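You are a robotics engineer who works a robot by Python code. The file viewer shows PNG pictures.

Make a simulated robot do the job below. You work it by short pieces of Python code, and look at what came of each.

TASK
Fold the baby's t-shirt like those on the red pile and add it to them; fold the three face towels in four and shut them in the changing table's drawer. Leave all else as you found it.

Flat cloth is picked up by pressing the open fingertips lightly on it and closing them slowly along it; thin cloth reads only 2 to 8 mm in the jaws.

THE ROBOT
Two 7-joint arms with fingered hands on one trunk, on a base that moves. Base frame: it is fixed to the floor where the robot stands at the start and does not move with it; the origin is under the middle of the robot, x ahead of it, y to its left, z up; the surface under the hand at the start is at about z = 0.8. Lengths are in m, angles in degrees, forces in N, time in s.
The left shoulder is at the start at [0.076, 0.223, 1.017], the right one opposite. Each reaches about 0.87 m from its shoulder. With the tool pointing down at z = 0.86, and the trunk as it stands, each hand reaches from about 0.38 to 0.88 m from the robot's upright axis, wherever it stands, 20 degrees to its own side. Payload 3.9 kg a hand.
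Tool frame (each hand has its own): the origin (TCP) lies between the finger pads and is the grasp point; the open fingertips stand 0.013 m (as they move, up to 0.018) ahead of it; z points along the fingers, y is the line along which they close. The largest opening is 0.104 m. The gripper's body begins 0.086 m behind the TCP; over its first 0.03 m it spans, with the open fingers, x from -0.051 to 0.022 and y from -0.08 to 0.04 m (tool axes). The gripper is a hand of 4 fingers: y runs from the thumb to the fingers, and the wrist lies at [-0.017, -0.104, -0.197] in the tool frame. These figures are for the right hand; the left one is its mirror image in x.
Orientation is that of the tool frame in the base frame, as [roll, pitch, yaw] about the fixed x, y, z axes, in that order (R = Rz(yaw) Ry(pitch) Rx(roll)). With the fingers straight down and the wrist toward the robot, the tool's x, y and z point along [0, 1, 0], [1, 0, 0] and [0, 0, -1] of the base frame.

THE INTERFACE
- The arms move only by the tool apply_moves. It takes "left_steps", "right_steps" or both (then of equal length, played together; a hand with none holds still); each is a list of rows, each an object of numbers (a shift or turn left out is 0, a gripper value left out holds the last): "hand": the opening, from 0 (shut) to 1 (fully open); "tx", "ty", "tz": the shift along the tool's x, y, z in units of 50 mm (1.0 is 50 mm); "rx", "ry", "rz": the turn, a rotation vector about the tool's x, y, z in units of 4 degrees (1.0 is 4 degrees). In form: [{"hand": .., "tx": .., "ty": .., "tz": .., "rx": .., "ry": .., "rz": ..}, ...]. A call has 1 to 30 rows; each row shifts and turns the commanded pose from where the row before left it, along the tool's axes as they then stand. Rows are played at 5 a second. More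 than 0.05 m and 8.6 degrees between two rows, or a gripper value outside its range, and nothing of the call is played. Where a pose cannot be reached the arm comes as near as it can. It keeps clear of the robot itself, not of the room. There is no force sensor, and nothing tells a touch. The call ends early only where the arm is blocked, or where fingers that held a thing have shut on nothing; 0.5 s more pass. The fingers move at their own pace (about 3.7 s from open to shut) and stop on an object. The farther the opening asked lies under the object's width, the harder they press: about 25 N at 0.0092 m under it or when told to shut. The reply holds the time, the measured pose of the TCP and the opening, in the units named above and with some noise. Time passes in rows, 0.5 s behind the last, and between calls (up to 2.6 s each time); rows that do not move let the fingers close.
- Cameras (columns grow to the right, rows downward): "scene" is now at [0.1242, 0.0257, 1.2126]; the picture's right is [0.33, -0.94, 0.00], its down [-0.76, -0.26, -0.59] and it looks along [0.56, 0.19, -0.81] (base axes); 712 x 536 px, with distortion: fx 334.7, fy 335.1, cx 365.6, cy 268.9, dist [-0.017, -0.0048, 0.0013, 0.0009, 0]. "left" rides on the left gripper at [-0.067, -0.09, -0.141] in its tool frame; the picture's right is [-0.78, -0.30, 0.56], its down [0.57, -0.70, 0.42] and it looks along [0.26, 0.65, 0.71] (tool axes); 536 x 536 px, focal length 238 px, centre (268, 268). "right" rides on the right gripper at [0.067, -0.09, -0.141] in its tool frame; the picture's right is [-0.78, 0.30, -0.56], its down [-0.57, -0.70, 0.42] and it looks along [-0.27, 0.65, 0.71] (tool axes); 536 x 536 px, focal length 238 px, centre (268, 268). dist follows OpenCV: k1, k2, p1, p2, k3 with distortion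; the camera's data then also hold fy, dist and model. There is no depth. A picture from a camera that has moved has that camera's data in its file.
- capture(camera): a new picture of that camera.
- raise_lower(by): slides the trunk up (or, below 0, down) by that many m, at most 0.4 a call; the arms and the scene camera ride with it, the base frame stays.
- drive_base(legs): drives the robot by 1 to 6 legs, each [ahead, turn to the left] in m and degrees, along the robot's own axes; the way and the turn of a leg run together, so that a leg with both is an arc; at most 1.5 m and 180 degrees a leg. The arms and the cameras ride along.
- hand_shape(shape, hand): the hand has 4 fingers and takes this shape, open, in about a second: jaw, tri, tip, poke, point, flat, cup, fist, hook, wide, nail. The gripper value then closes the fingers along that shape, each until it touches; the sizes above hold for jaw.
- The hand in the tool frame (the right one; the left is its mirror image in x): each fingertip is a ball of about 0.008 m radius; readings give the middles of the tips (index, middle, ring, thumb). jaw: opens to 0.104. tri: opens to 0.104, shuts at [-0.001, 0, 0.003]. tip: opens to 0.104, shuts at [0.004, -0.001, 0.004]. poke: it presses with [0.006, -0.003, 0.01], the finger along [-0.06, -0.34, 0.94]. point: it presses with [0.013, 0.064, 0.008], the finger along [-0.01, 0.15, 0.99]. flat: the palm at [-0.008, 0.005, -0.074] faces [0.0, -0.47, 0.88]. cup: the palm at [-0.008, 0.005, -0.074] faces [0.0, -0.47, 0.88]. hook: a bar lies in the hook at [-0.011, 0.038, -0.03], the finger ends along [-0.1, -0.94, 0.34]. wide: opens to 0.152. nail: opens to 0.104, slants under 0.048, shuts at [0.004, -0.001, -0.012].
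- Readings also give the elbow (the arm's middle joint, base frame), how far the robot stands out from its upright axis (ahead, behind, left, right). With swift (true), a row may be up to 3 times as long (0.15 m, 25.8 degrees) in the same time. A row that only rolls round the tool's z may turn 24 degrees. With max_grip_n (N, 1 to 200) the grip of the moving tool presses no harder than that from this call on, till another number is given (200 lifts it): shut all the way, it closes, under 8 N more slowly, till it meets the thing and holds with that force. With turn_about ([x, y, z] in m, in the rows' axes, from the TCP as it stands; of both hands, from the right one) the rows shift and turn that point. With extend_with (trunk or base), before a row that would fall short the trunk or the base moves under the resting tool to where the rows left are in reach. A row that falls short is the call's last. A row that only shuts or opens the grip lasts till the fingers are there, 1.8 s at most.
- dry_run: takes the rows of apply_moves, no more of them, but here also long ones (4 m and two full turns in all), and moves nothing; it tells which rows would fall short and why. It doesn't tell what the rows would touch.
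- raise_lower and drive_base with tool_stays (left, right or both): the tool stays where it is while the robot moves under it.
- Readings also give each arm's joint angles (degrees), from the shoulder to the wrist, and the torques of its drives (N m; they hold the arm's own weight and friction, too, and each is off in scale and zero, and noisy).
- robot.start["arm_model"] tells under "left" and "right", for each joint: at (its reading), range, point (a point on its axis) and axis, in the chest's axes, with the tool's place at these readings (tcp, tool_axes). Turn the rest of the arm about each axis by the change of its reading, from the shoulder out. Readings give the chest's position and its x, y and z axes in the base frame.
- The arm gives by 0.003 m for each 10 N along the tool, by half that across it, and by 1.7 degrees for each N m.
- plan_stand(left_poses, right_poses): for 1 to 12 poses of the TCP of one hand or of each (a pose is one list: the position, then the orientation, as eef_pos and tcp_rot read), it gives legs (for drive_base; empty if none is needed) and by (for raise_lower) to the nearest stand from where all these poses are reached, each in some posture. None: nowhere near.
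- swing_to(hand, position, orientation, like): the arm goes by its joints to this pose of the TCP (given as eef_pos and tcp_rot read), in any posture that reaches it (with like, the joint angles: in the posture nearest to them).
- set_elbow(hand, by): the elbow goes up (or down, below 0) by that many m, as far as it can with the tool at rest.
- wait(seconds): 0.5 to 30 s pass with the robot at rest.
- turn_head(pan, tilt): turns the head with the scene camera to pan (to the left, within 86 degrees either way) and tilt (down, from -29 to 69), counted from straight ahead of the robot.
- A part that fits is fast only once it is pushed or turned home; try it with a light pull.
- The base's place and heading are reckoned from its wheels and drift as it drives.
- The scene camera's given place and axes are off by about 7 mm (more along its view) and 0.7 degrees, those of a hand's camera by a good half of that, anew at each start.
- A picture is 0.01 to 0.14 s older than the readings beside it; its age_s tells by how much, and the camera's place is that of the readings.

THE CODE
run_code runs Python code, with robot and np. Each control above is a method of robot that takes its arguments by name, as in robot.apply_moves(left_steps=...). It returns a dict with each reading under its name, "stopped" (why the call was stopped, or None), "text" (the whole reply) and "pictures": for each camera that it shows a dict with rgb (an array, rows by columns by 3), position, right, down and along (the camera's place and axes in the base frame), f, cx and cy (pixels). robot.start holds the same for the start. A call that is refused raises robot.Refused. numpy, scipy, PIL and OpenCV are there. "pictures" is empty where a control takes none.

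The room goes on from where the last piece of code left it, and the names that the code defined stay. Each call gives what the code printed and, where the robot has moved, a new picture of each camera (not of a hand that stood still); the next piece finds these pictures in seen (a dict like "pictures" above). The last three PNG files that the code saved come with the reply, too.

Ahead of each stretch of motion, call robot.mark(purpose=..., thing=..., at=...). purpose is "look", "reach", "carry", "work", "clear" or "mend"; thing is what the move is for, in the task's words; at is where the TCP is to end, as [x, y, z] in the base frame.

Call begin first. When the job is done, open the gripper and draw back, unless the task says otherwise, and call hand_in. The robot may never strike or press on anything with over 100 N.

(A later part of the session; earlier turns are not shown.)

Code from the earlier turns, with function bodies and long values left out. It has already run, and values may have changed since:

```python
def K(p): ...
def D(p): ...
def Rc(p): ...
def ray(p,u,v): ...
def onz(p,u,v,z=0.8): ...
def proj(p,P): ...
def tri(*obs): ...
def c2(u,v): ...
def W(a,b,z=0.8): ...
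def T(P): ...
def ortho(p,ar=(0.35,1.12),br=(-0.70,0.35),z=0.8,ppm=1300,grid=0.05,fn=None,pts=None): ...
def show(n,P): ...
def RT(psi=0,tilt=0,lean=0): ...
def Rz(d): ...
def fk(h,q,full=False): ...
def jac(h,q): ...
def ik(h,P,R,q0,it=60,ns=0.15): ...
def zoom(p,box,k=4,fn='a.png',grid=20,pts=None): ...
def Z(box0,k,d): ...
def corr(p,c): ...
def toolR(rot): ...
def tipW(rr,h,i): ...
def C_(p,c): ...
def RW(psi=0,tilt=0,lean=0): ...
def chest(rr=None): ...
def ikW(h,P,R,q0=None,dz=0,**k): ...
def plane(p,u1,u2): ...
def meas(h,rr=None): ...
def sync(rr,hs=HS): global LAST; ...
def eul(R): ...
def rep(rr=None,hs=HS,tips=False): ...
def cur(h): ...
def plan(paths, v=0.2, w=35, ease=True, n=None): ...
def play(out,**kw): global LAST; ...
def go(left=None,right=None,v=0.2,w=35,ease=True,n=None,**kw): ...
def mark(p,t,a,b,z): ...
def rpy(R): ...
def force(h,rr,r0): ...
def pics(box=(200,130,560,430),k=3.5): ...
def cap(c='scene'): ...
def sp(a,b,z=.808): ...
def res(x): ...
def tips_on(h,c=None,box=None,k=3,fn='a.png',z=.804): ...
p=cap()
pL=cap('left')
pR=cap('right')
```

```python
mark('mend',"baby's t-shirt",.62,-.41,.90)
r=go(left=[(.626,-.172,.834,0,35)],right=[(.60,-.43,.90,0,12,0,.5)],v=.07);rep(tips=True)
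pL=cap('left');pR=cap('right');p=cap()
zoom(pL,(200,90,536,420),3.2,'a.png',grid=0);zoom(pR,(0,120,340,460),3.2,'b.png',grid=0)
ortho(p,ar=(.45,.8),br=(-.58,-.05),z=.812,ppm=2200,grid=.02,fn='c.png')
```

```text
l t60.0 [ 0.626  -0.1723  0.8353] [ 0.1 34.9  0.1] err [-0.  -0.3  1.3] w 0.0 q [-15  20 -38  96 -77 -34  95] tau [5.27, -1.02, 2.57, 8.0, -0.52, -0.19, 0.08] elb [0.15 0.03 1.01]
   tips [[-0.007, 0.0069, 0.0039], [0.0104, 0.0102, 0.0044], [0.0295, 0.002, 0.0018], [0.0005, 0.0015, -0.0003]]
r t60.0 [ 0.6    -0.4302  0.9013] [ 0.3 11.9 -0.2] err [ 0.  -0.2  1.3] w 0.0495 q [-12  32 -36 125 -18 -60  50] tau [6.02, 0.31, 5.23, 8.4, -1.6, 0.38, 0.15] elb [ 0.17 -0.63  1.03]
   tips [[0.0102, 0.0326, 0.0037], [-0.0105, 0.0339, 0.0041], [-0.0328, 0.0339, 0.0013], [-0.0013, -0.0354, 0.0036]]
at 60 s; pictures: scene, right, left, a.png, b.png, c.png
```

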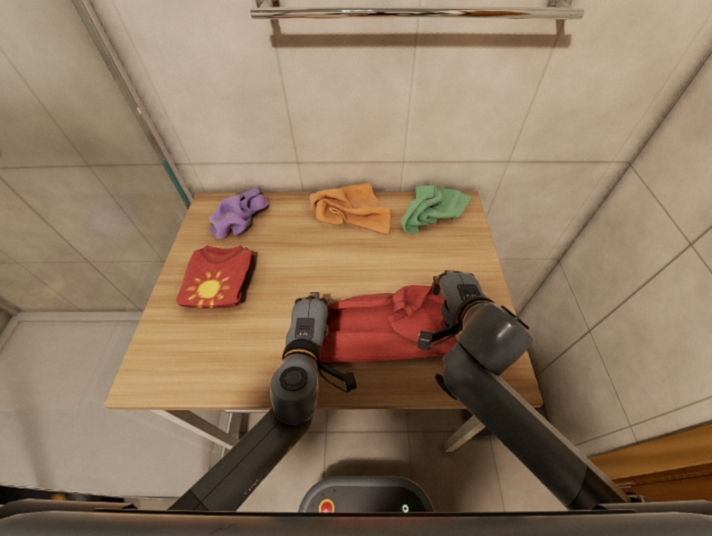

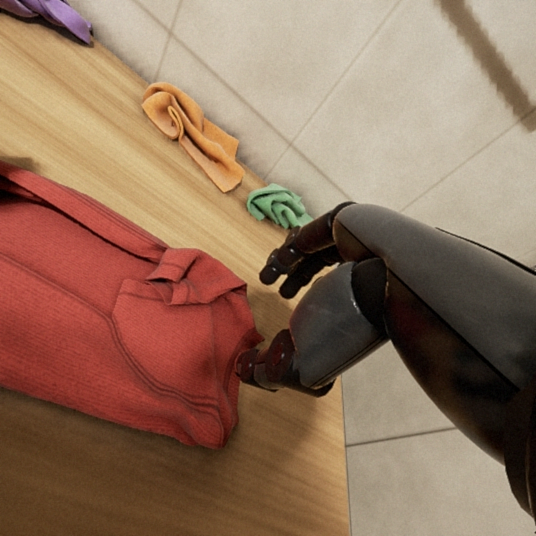

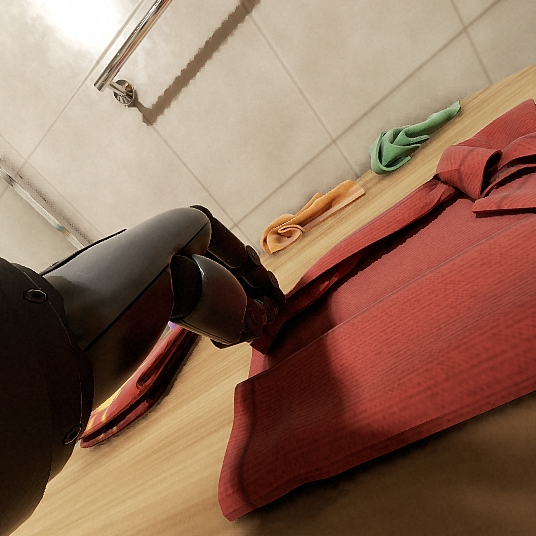

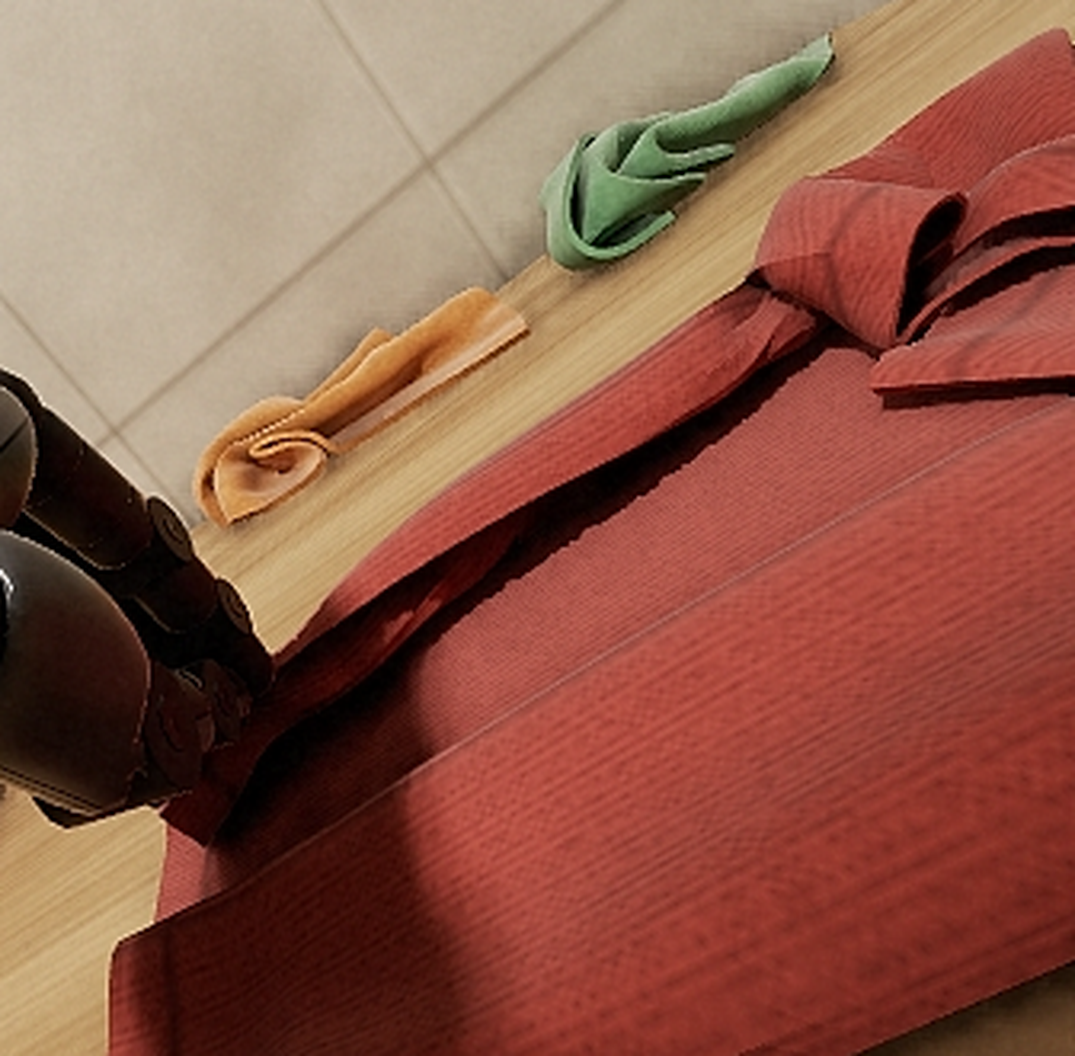

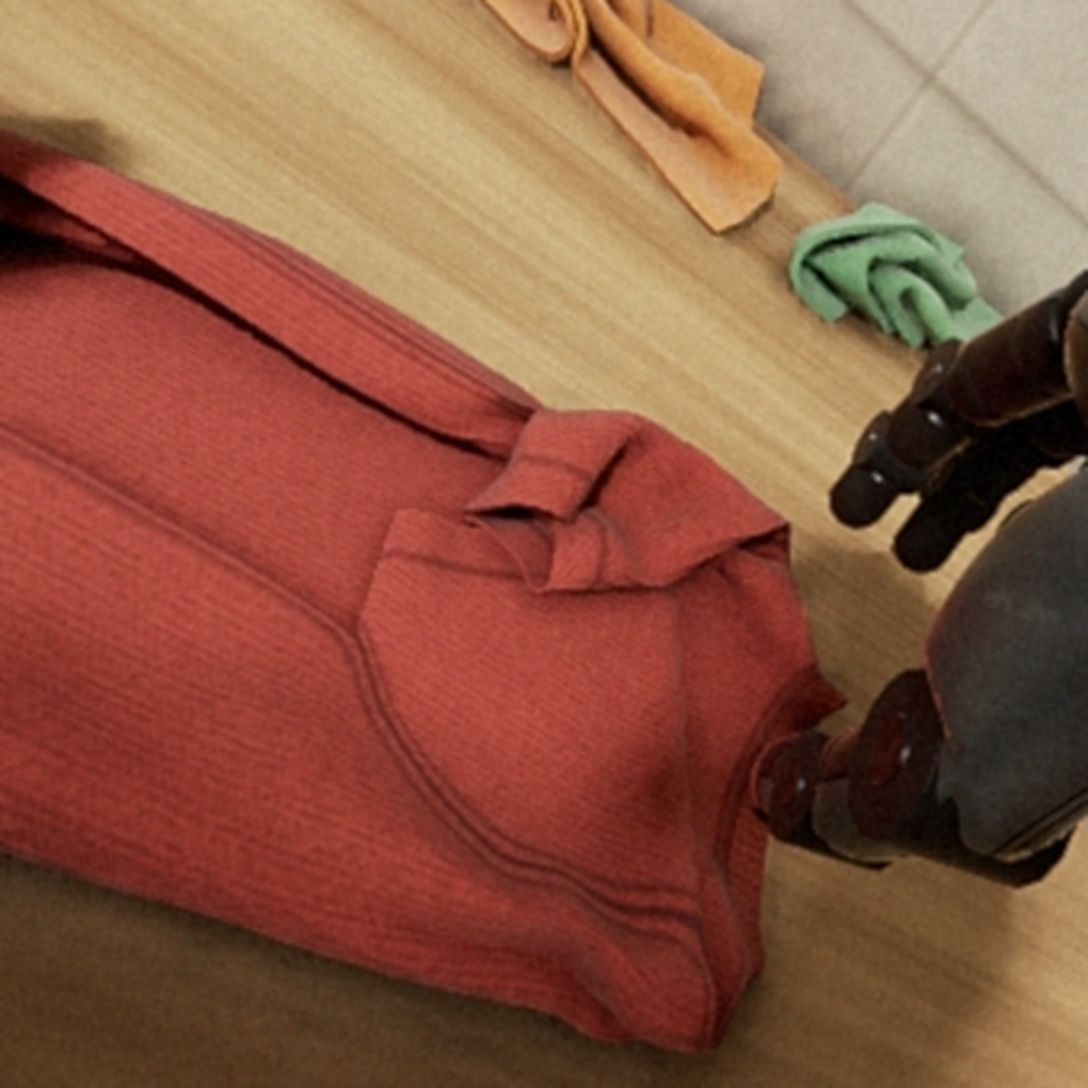

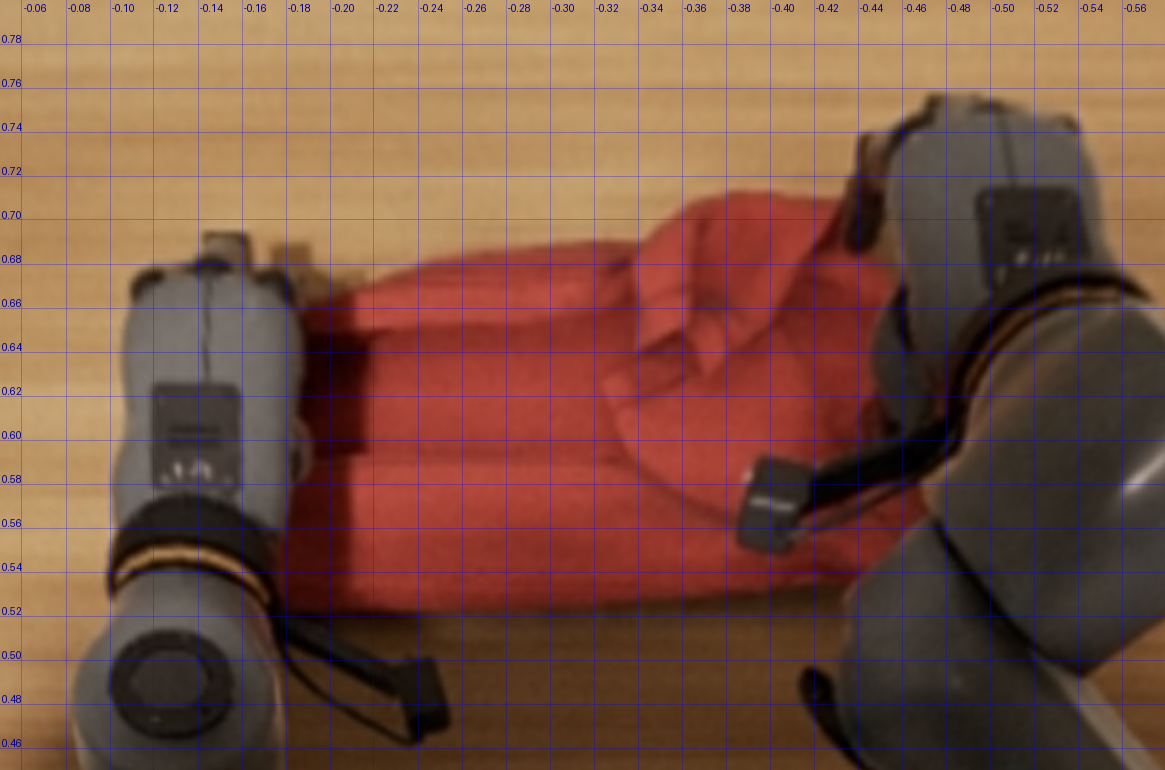

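```python
def zp(p,box0,k,x,y): return (p,box0[0]+x/k-.5,box0[1]+y/k-.5)
def op(p,ar1,br1,ppm,z,x,y): return (p,*proj(p,W(ar1-y/ppm,br1-x/ppm,z))[0])
def tr(n,*o): X,e=tri(*o);print(n,T(X).round(4),np.round(e,4));return T(X)
Lz=lambda x,y:zp(pL,(200,90),3.2,x,y);Rz_=lambda x,y:zp(pR,(0,120),3.2,x,y);So=lambda x,y:op(p,.8,-.05,2200,.812,x,y)
tr('cuff corner',Lz(895,345),Rz_(466,514),So(636,352))
tr('loop',Lz(955,195),Rz_(574,518),So(690,330))
tr('fold right',Lz(1062,32),Rz_(788,522))
tr('sleeve1 corner',Lz(873,385),Rz_(398,510),So(602,380))
tr('tip',Rz_(545,590),So(712,378))
tr('armpit',Lz(752,275),Rz_(533,412),So(636,245))
```

```text
cuff corner [ 0.6417 -0.338   0.8079] [0.0044 0.0041 0.0016]
loop [ 0.6448 -0.3619  0.8263] [0.0056 0.0042 0.0026]
fold right [ 0.701  -0.4289  0.8252] [0.0032 0.0032]
sleeve1 corner [ 0.6279 -0.3235  0.8105] [0.0037 0.0036 0.0003]
tip [ 0.6262 -0.3724  0.8136] [0.0014 0.0014]
armpit [ 0.6754 -0.3356  0.828 ] [0.0034 0.0052 0.0032]
at 60 s; pictures: none, as the robot has not moved
```

```python
for P,o in(((.652,-.369,.822),(75,0)),((.585,-.369,.83),(75,0))):
    q,e,m,pts=ikW('right',W(*P),RW(*o));print(q.round(0),round(e,3),round(m),pts[3].round(2),pts[5].round(2))
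mark('mend',"baby's t-shirt",.652,-.369,.821)
r=go(right=[(.645,-.378,.875,68,0,0,.5),(.652,-.369,.845,75,0,0,.5),(.652,-.369,.821,75,0,0,.5)],v=.08);rep(hs=['right'])
tips_on('right',fn='a.png',z=.81);zoom(cap('left'),(336,40,536,240),4,'b.png',grid=0)
```

```text
[ 37.  50. -63.  98.  77. -42. -33.] 0.0 46 [ 0.38 -0.68  1.14] [ 0.64 -0.47  1.02]
[ 30.  58. -64. 113.  66. -39. -22.] 0.0 31 [ 0.34 -0.71  1.15] [ 0.57 -0.47  1.03]
r t63.8 [ 0.6513 -0.3703  0.8223] [75.  -0.4 -0.1] err [-0.7 -1.3  1.3] w 0.0498 q [ 30  45 -52  98  72 -50 -35] tau [16.51, 3.4, 11.14, 4.97, -0.67, 0.47, 0.14] elb [ 0.36 -0.67  1.11]
at 64 s; pictures: scene, right, a.png, b.png
```

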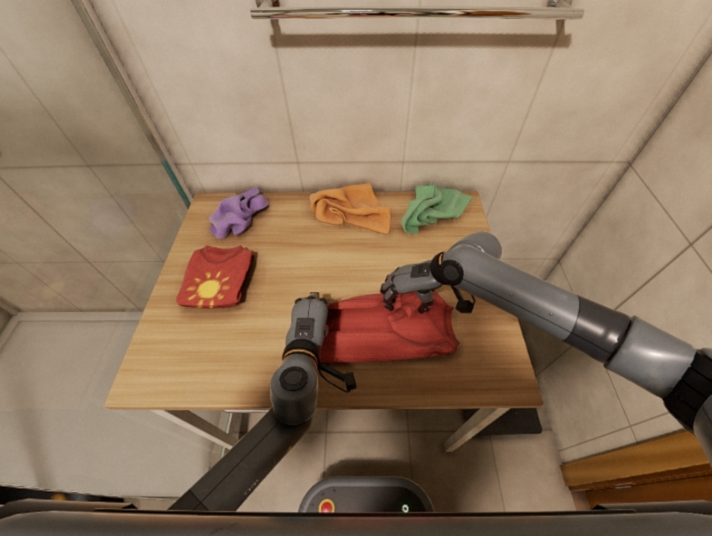

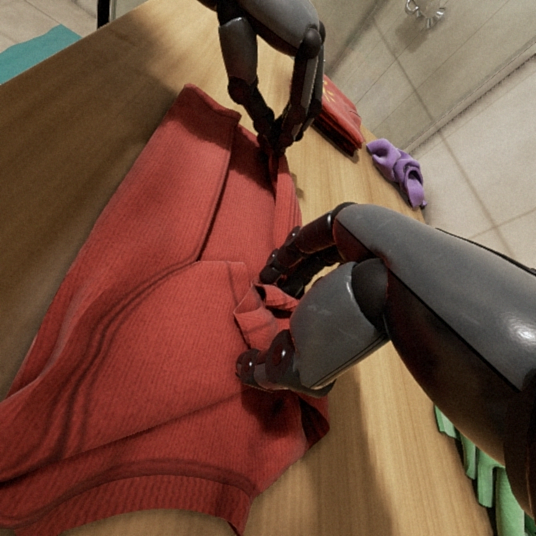

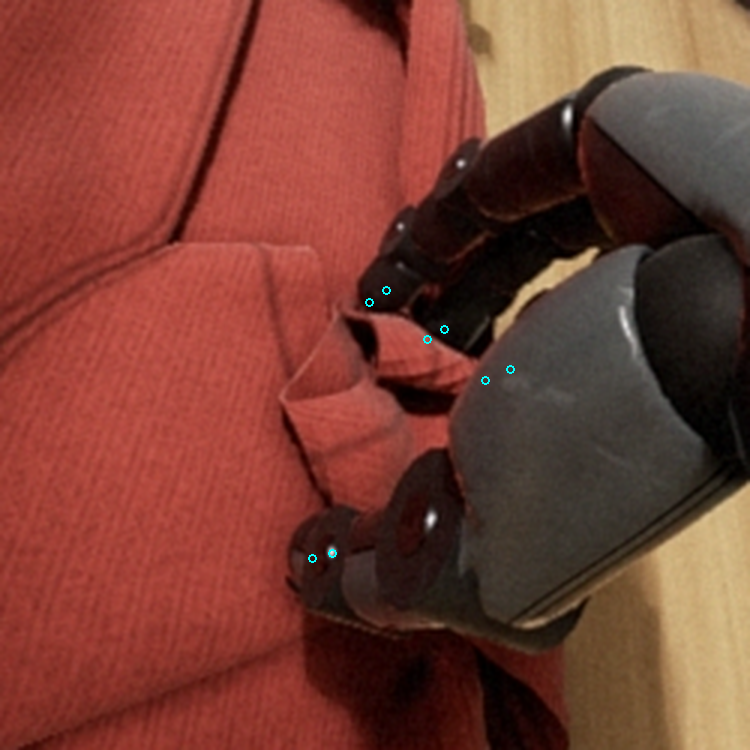

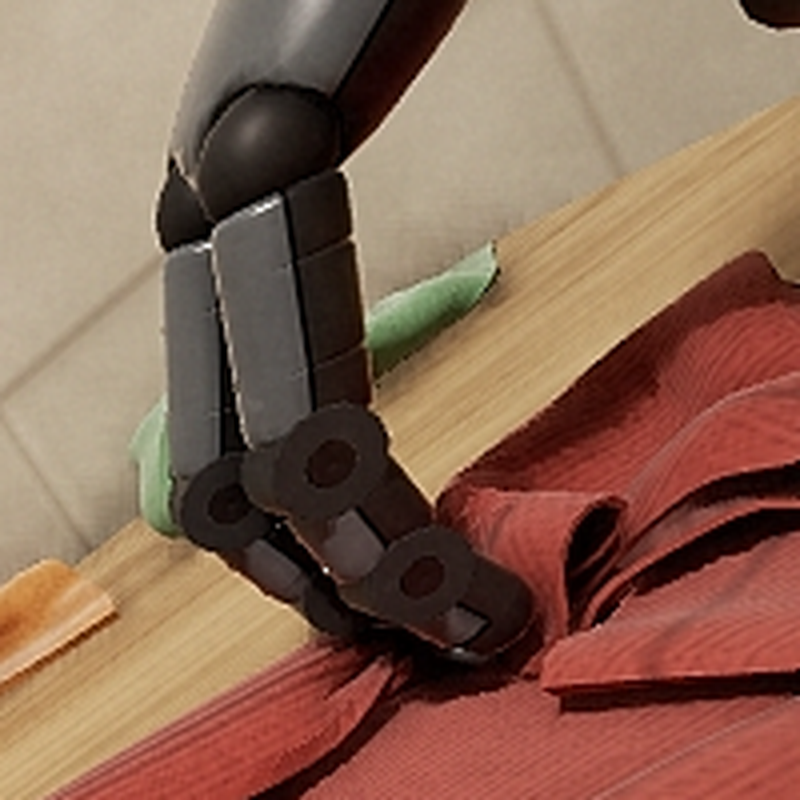

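```python
r=go(right=[(None,None,.82,None,None,None,0)],n=6,ease=False);rep(hs=['right'],tips=True)
mark('work',"baby's t-shirt",.58,-.372,.834)
r=go(right=[(.64,-.369,.842,75,0,0),(.605,-.371,.845,75,0,0),(.578,-.372,.834,75,0,0)],v=.06);rep(tips=True)
pL=cap('left');pR=cap('right');p=cap()
zoom(pL,(200,60,536,420),3.0,'a.png',grid=0)
ortho(p,ar=(.45,.8),br=(-.58,-.05),z=.812,ppm=2200,grid=.02,fn='c.png')
```

```text
r t65.7 [ 0.6515 -0.3703  0.821 ] [75.  -0.4 -0.1] err [-0.5 -1.3  1. ] w 0.0111 q [ 30  45 -53  97  72 -50 -35] tau [16.5, 4.05, 11.41, 4.73, -0.72, 0.32, 0.12] elb [ 0.36 -0.67  1.11]
   tips [[0.0078, 0.0127, 0.0047], [-0.0113, 0.0138, 0.002], [-0.0294, 0.01, 0.0002], [0.0006, -0.0026, -0.0023]]
l t68.2 [ 0.626  -0.1723  0.8353] [ 0.1 34.9 -0. ] err [-0.  -0.3  1.3] w 0.0 q [-15  20 -38  96 -77 -34  95] tau [5.18, -0.95, 2.96, 8.49, -0.5, -0.37, 0.04] elb [0.15 0.03 1.01]
   tips [[-0.007, 0.0069, 0.0039], [0.0104, 0.0102, 0.0044], [0.0295, 0.002, 0.0018], [0.0005, 0.0015, -0.0003]]
r t68.2 [ 0.578  -0.3731  0.8344] [75.1 -0.4 -0.1] err [-0.  -1.1  0.4] w 0.0051 q [ 20  53 -52 115  63 -48 -26] tau [13.04, 3.63, 10.35, 5.2, -0.79, 0.33, 0.12] elb [ 0.31 -0.71  1.12]
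   tips [[0.0074, 0.0137, 0.0053], [-0.0108, 0.0125, 0.0041], [-0.0301, 0.0059, 0.0012], [0.0002, -0.0017, -0.0006]]
at 70 s; pictures: scene, right, a.png, c.png
```

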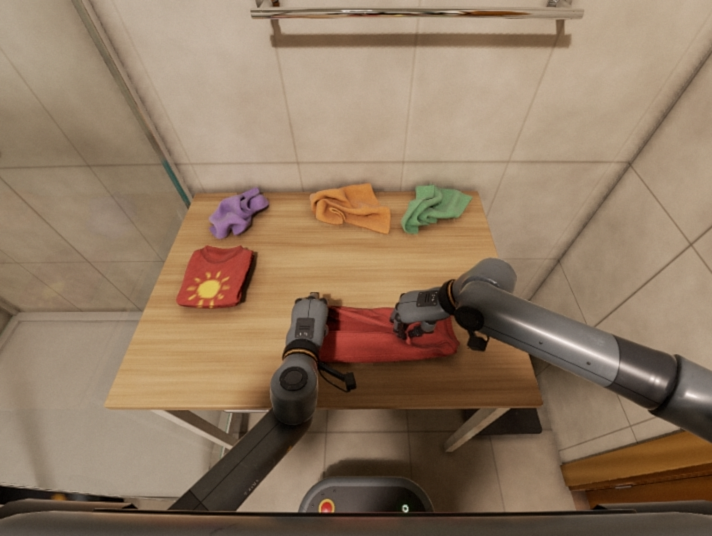

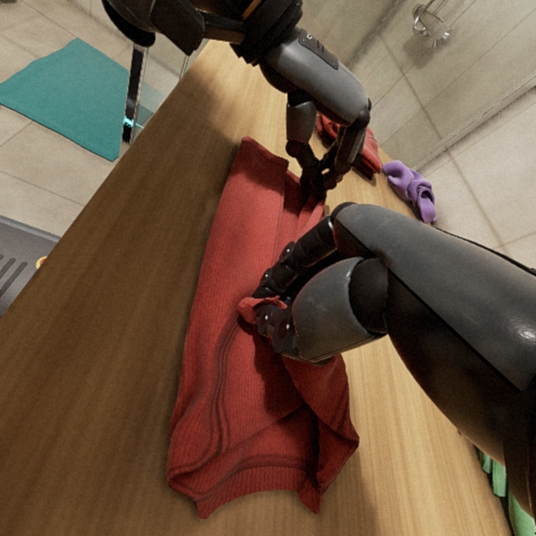

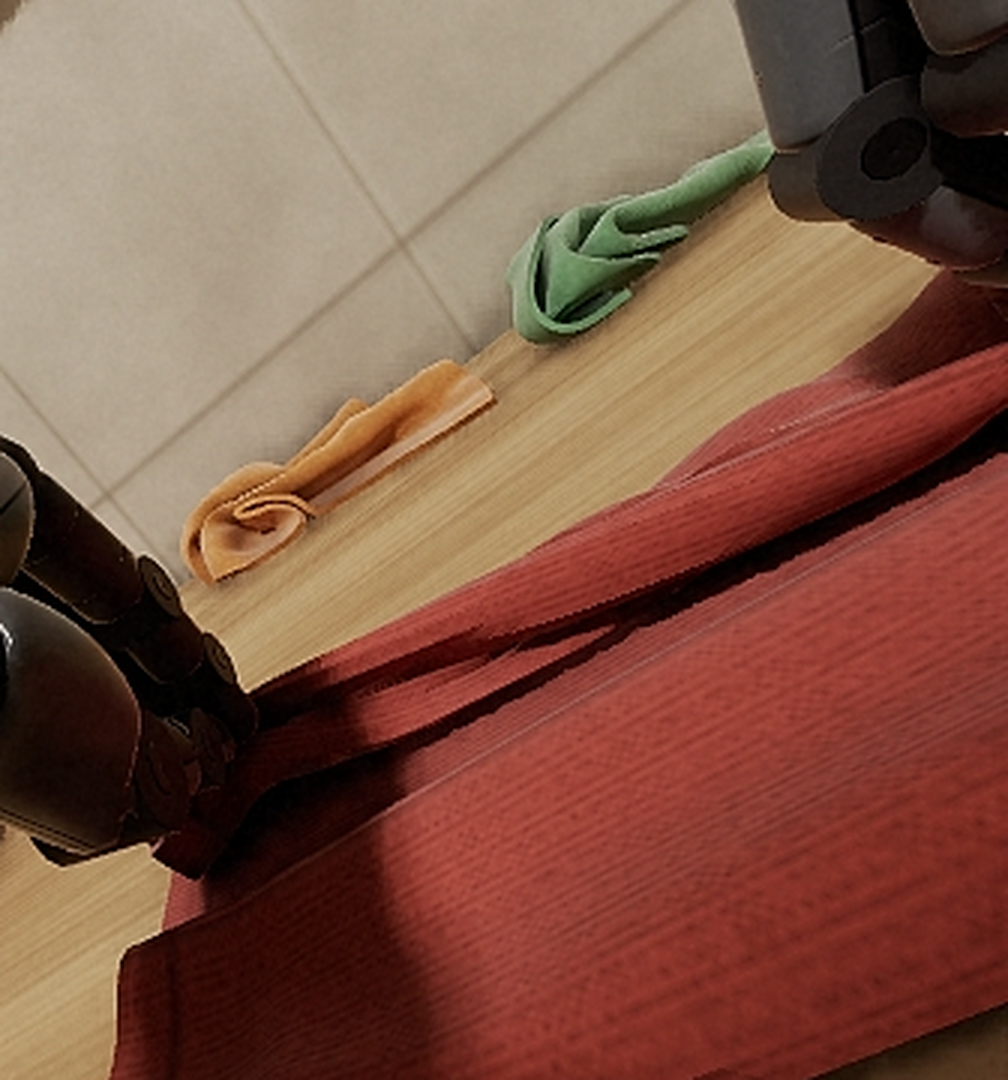

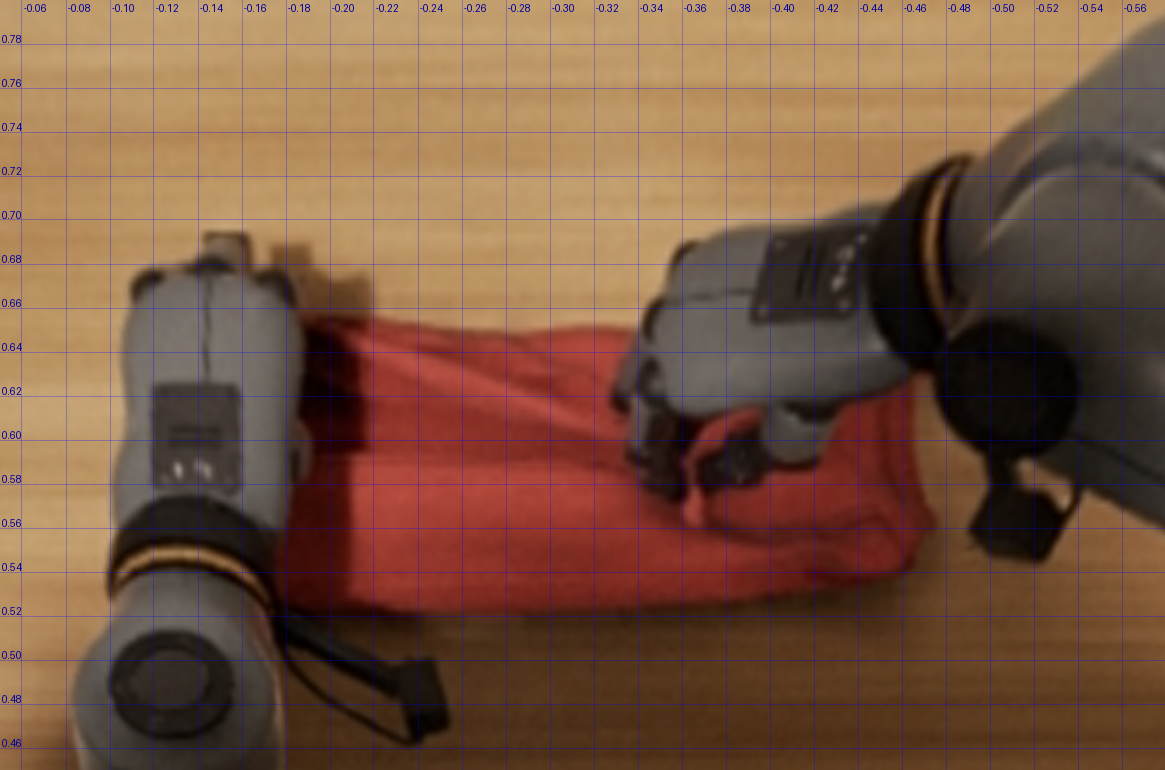

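```python
mark('work',"baby's t-shirt",.604,-.368,.827)
r=go(right=[(.592,-.37,.833,75,0,0),(.604,-.368,.827,75,0,0)],left=[(.632,-.17,.832,0,35),(.636,-.168,.827,0,35)],v=.04);rep()
pL=cap('left');pR=cap('right');p=cap()
zoom(pL,(200,60,536,420),3.0,'a.png',grid=0)
ortho(p,ar=(.45,.8),br=(-.58,-.05),z=.812,ppm=2200,grid=.02,fn='c.png')
```

```text
l t72.2 [ 0.6355 -0.1685  0.8286] [ 0.2 35.   0. ] err [-0.5 -0.5  1.6] w 0.0 q [-13  20 -37  93 -78 -33  97] tau [5.89, -0.63, 3.24, 8.18, -0.36, -0.3, -0.02] elb [0.16 0.03 1.01]
r t72.2 [ 0.6036 -0.3692  0.8285] [75.2 -0.4  0. ] err [-0.4 -1.2  1.5] w 0.0048 q [ 24  50 -53 109  66 -48 -29] tau [13.32, 4.04, 10.93, 5.28, -0.87, 0.41, 0.19] elb [ 0.33 -0.69  1.11]
at 72 s; pictures: scene, right, left, a.png, c.png
```

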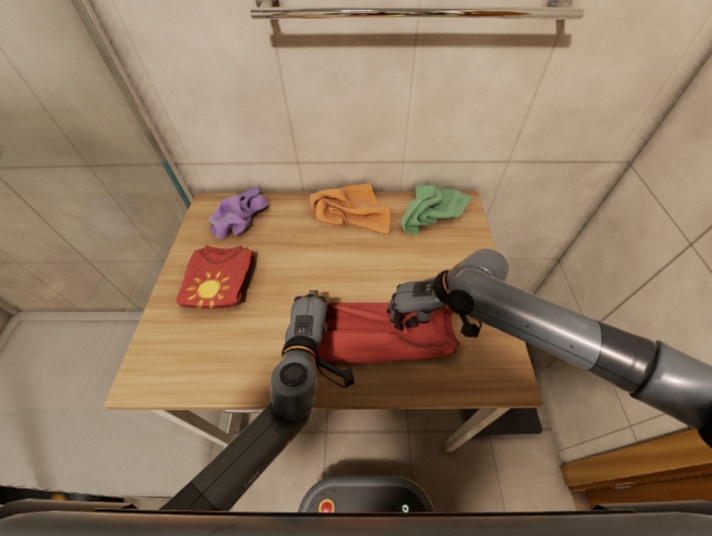

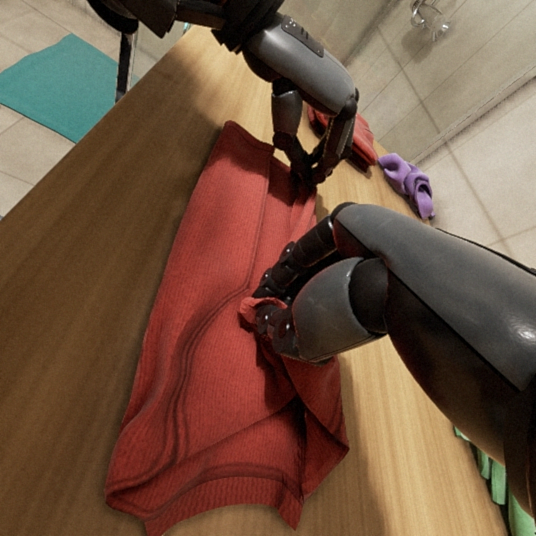

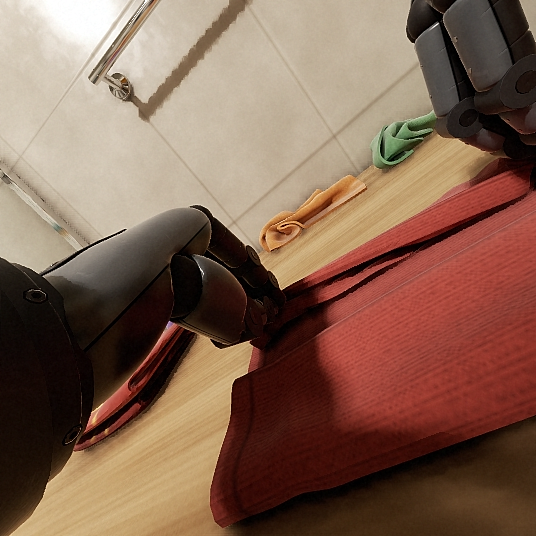

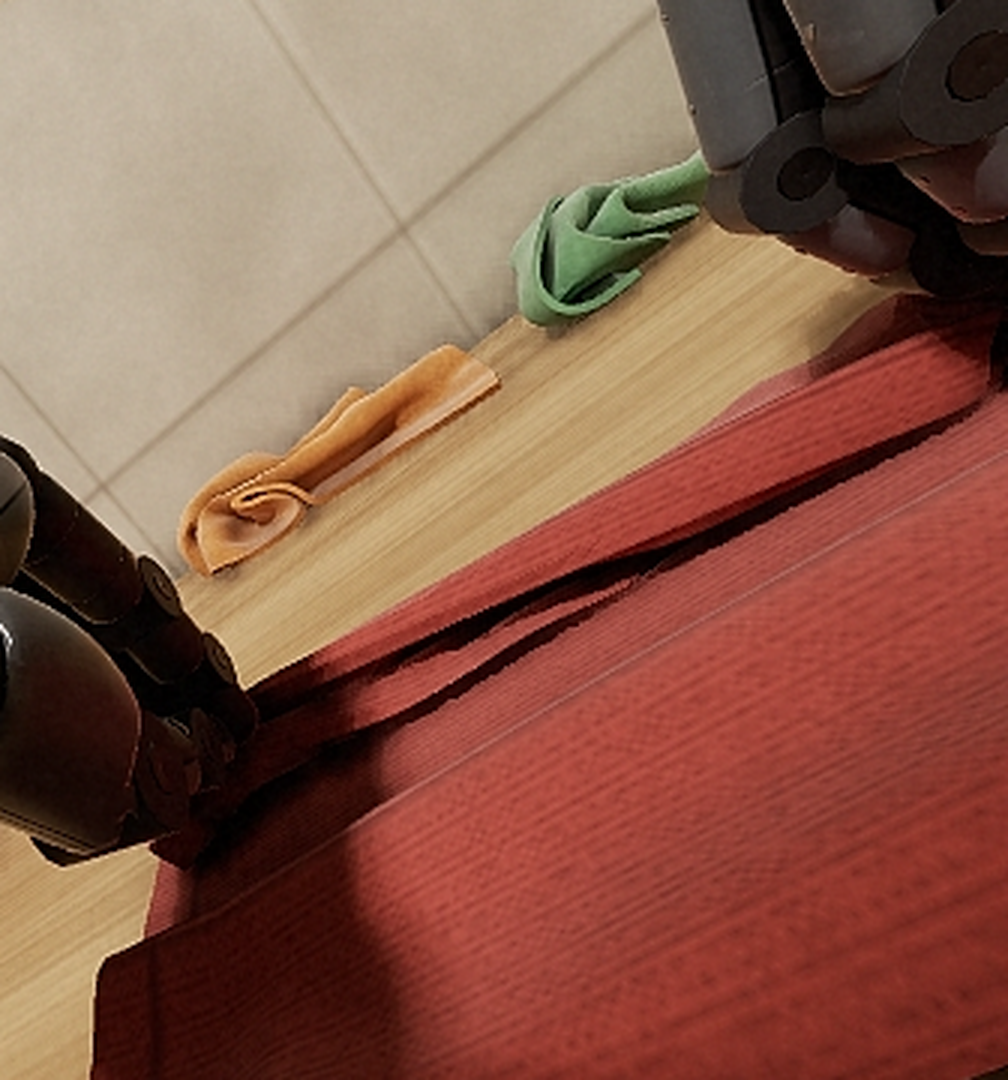

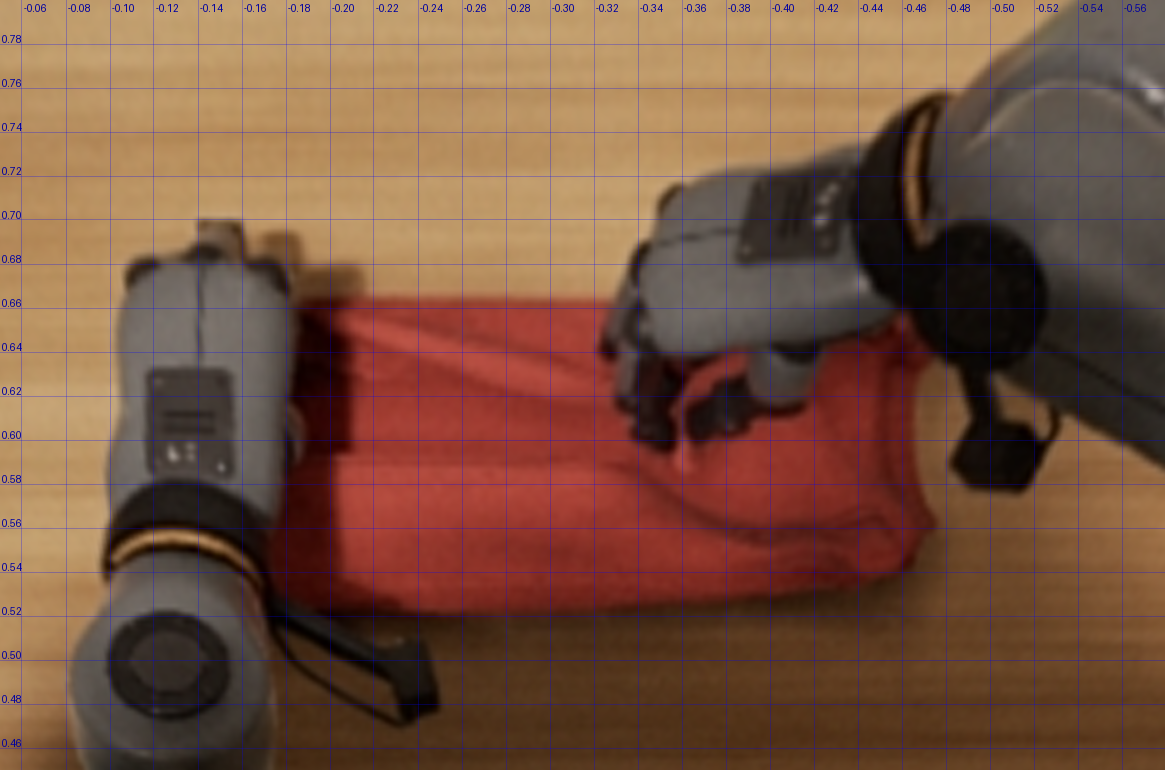

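```python
mark('clear',"baby's t-shirt",.60,-.02,.95)
r=go(left=[(.634,-.168,.834,0,32,0,.25)],right=[(.604,-.368,.826,75,0,0,.42)],v=.05,ease=False)
r=go(left=[(.615,-.165,.865,0,25,0,.35),(.60,-.10,.93,0,10,0,.5),(.60,0.0,.95,0,0,0,.6)],right=[(.604,-.368,.865,75,0,0,.45),(.60,-.38,.92,82,0,0,.5),(.60,-.40,.96,88,0,0,.5)],v=.15);rep()
pL=cap('left');pR=cap('right');p=cap()
ortho(p,ar=(.45,.8),br=(-.58,-.05),z=.812,ppm=2200,grid=.02,fn='a.png')
ortho(pR,ar=(.45,.8),br=(-.58,-.05),z=.81,ppm=2200,grid=.02,fn='b.png')
```

```text
l t76.5 [0.5995 0.0006 0.9518] [ 0.   0.  -0.2] err [-0.5  0.6  1.8] w 0.0609 q [-12  39 -13 133  17 -74  32] tau [8.06, 4.39, 6.97, 7.01, -0.96, 0.39, 0.19] elb [0.18 0.13 1.06]
r t76.5 [ 0.5999 -0.4001  0.9613] [88.2 -0.2  0. ] err [-0.1 -0.1  1.3] w 0.051 q [ 31  63 -42 120  89 -62 -40] tau [16.05, 4.64, 12.62, 3.2, -0.47, 0.31, 0.17] elb [ 0.34 -0.73  1.18]
at 77 s; pictures: scene, right, left, a.png, b.png
```

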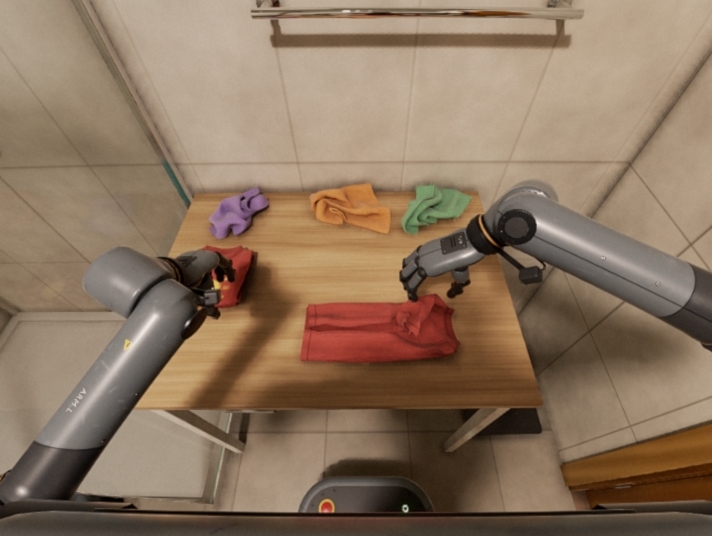

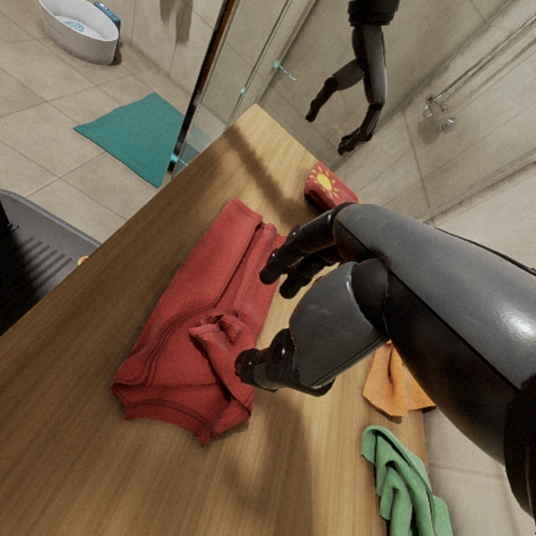

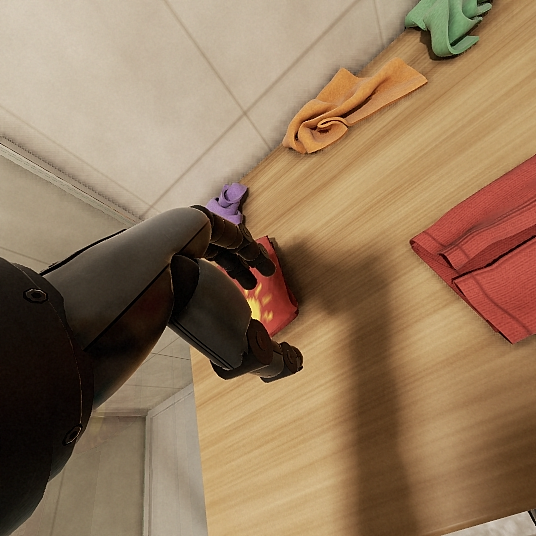

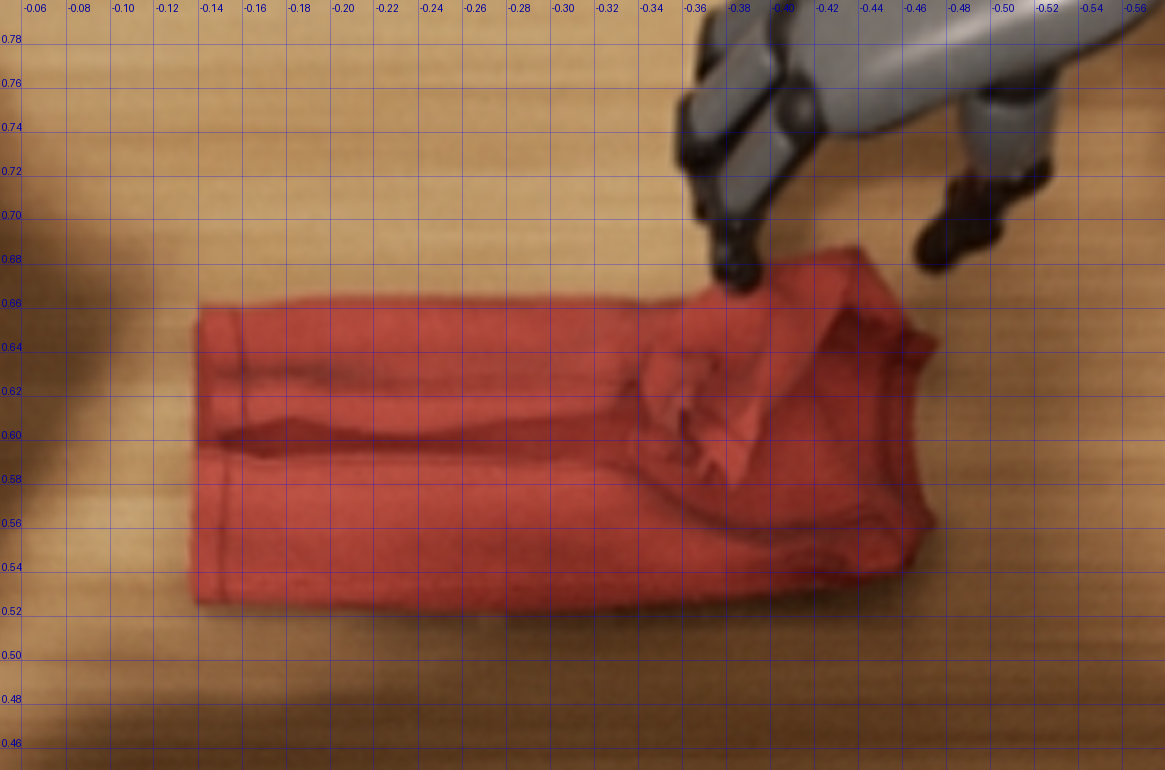

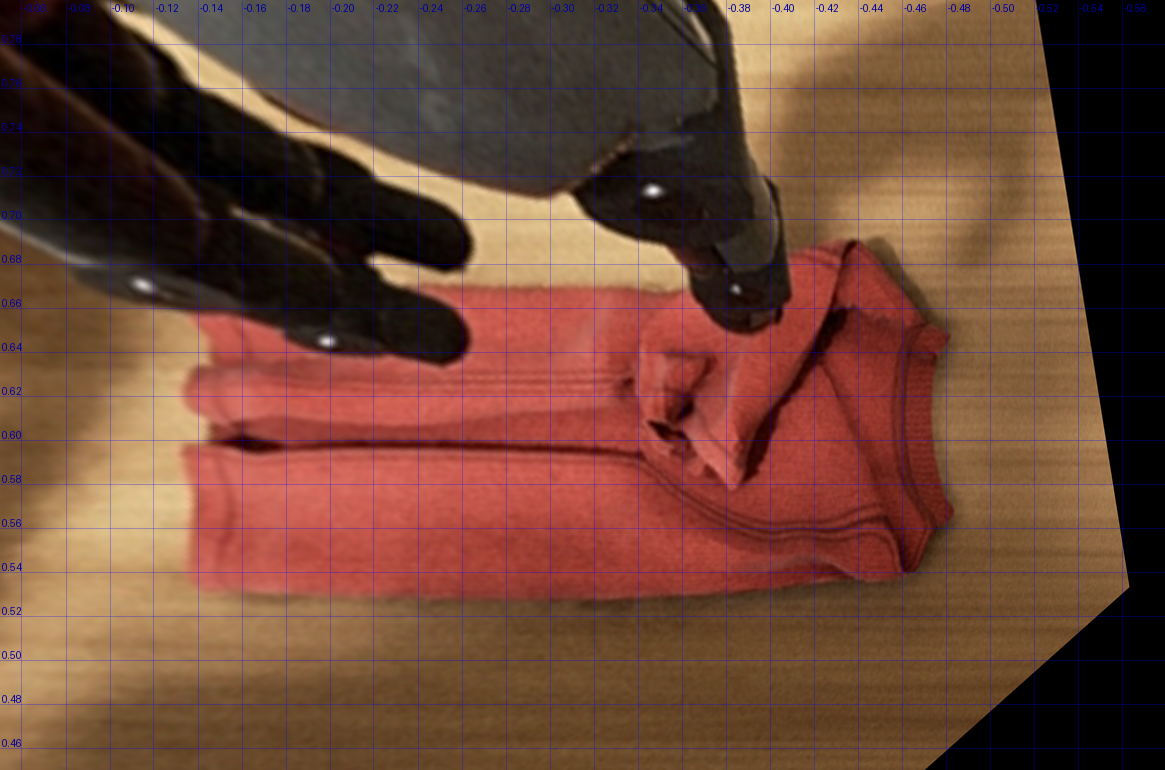

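```python
zoom(pR,(90,180,310,460),4,'a.png',grid=0);zoom(pL,(390,130,536,360),4,'b.png',grid=0)
def chk(h,lst,q0=None,dz=0):
    for w_ in lst:
        q0,e,m,pts=ikW(h,W(*w_[:3]),RW(*w_[3:6]),q0,dz=dz);print(h[0],w_,q0.round(0),round(e,3),round(m),'elb',pts[3].round(2),'wr',pts[5].round(2))
    return q0
chk('right',[(.595,-.17,.815,90,0),(.595,-.3,.95,90,15),(.6,-.44,.84,90,35)])
chk('left',[(.6,-.1,.95,30,-10),(.595,-.25,.9,70,-15),(.595,-.33,.82,90,-15),(.595,-.33,.82,90,-25),(.62,-.33,1.0,80,-15),(.75,-.1,1.05,30,0),(.82,.086,1.02,0,0),(.66,.086,.87,0,35)])
```

```text
r (0.595, -0.17, 0.815, 90, 0) [ 40.  22. -67.  89.  62. -50. -29.] 0.0 45 elb [ 0.41 -0.56  1.08] wr [ 0.61 -0.27  1.01]
r (0.595, -0.3, 0.95, 90, 15) [ 29.  51. -43. 116.  90. -54. -44.] 0.0 28 elb [ 0.35 -0.69  1.13] wr [ 0.61 -0.45  1.11]
r (0.6, -0.44, 0.84, 90, 35) [ 10.  36. -14.  82. 110. -80. -92.] 0.0 35 elb [ 0.28 -0.65  1.06] wr [ 0.62 -0.64  0.94]
l (0.6, -0.1, 0.95, 30, -10) [   4.   17.  -29.  123.   -7. -105.   59.] 0.0 10 elb [0.26 0.02 1.01] wr [ 0.53 -0.12  1.16]
l (0.595, -0.25, 0.9, 70, -15) [   9.  -13.  -35.   94.  -29. -114.  100.] 0.0 1 elb [ 0.27 -0.13  1.02] wr [ 0.56 -0.29  1.12]
l (0.595, -0.33, 0.82, 90, -15) [  21.  -16.  -43.   69.  -11. -110.  138.] 0.0 5 elb [ 0.32 -0.15  1.04] wr [ 0.58 -0.38  1.04]
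l (0.595, -0.33, 0.82, 90, -25) [  17.  -11.  -42.   78.   -5. -106.  137.] 0.0 9 elb [ 0.31 -0.13  1.02] wr [ 0.58 -0.34  1.04]
l (0.62, -0.33, 1.0, 80, -15) [  28.  -23.  -27.   81.  -33. -115.  109.] 0.099 0 elb [ 0.34 -0.19  1.06] wr [ 0.61 -0.35  1.2 ]
l (0.75, -0.1, 1.05, 30, 0) [  30.    5.  -16.  100.  -15. -102.   48.] 0.0 13 elb [ 0.38 -0.05  1.05] wr [ 0.65 -0.14  1.25]
l (0.82, 0.086, 1.02, 0, 0) [ 31.  34.  -5.  86.  30. -77.  12.] 0.0 38 elb [0.39 0.09 1.1 ] wr [0.72 0.1  1.22]
l (0.66, 0.086, 0.87, 0, 35) [-22.  19.  -3. 107.  10. -13.   9.] 0.0 37 elb [0.12 0.04 1.02] wr [0.46 0.1  0.97]
at 77 s; pictures: a.png, b.png
```

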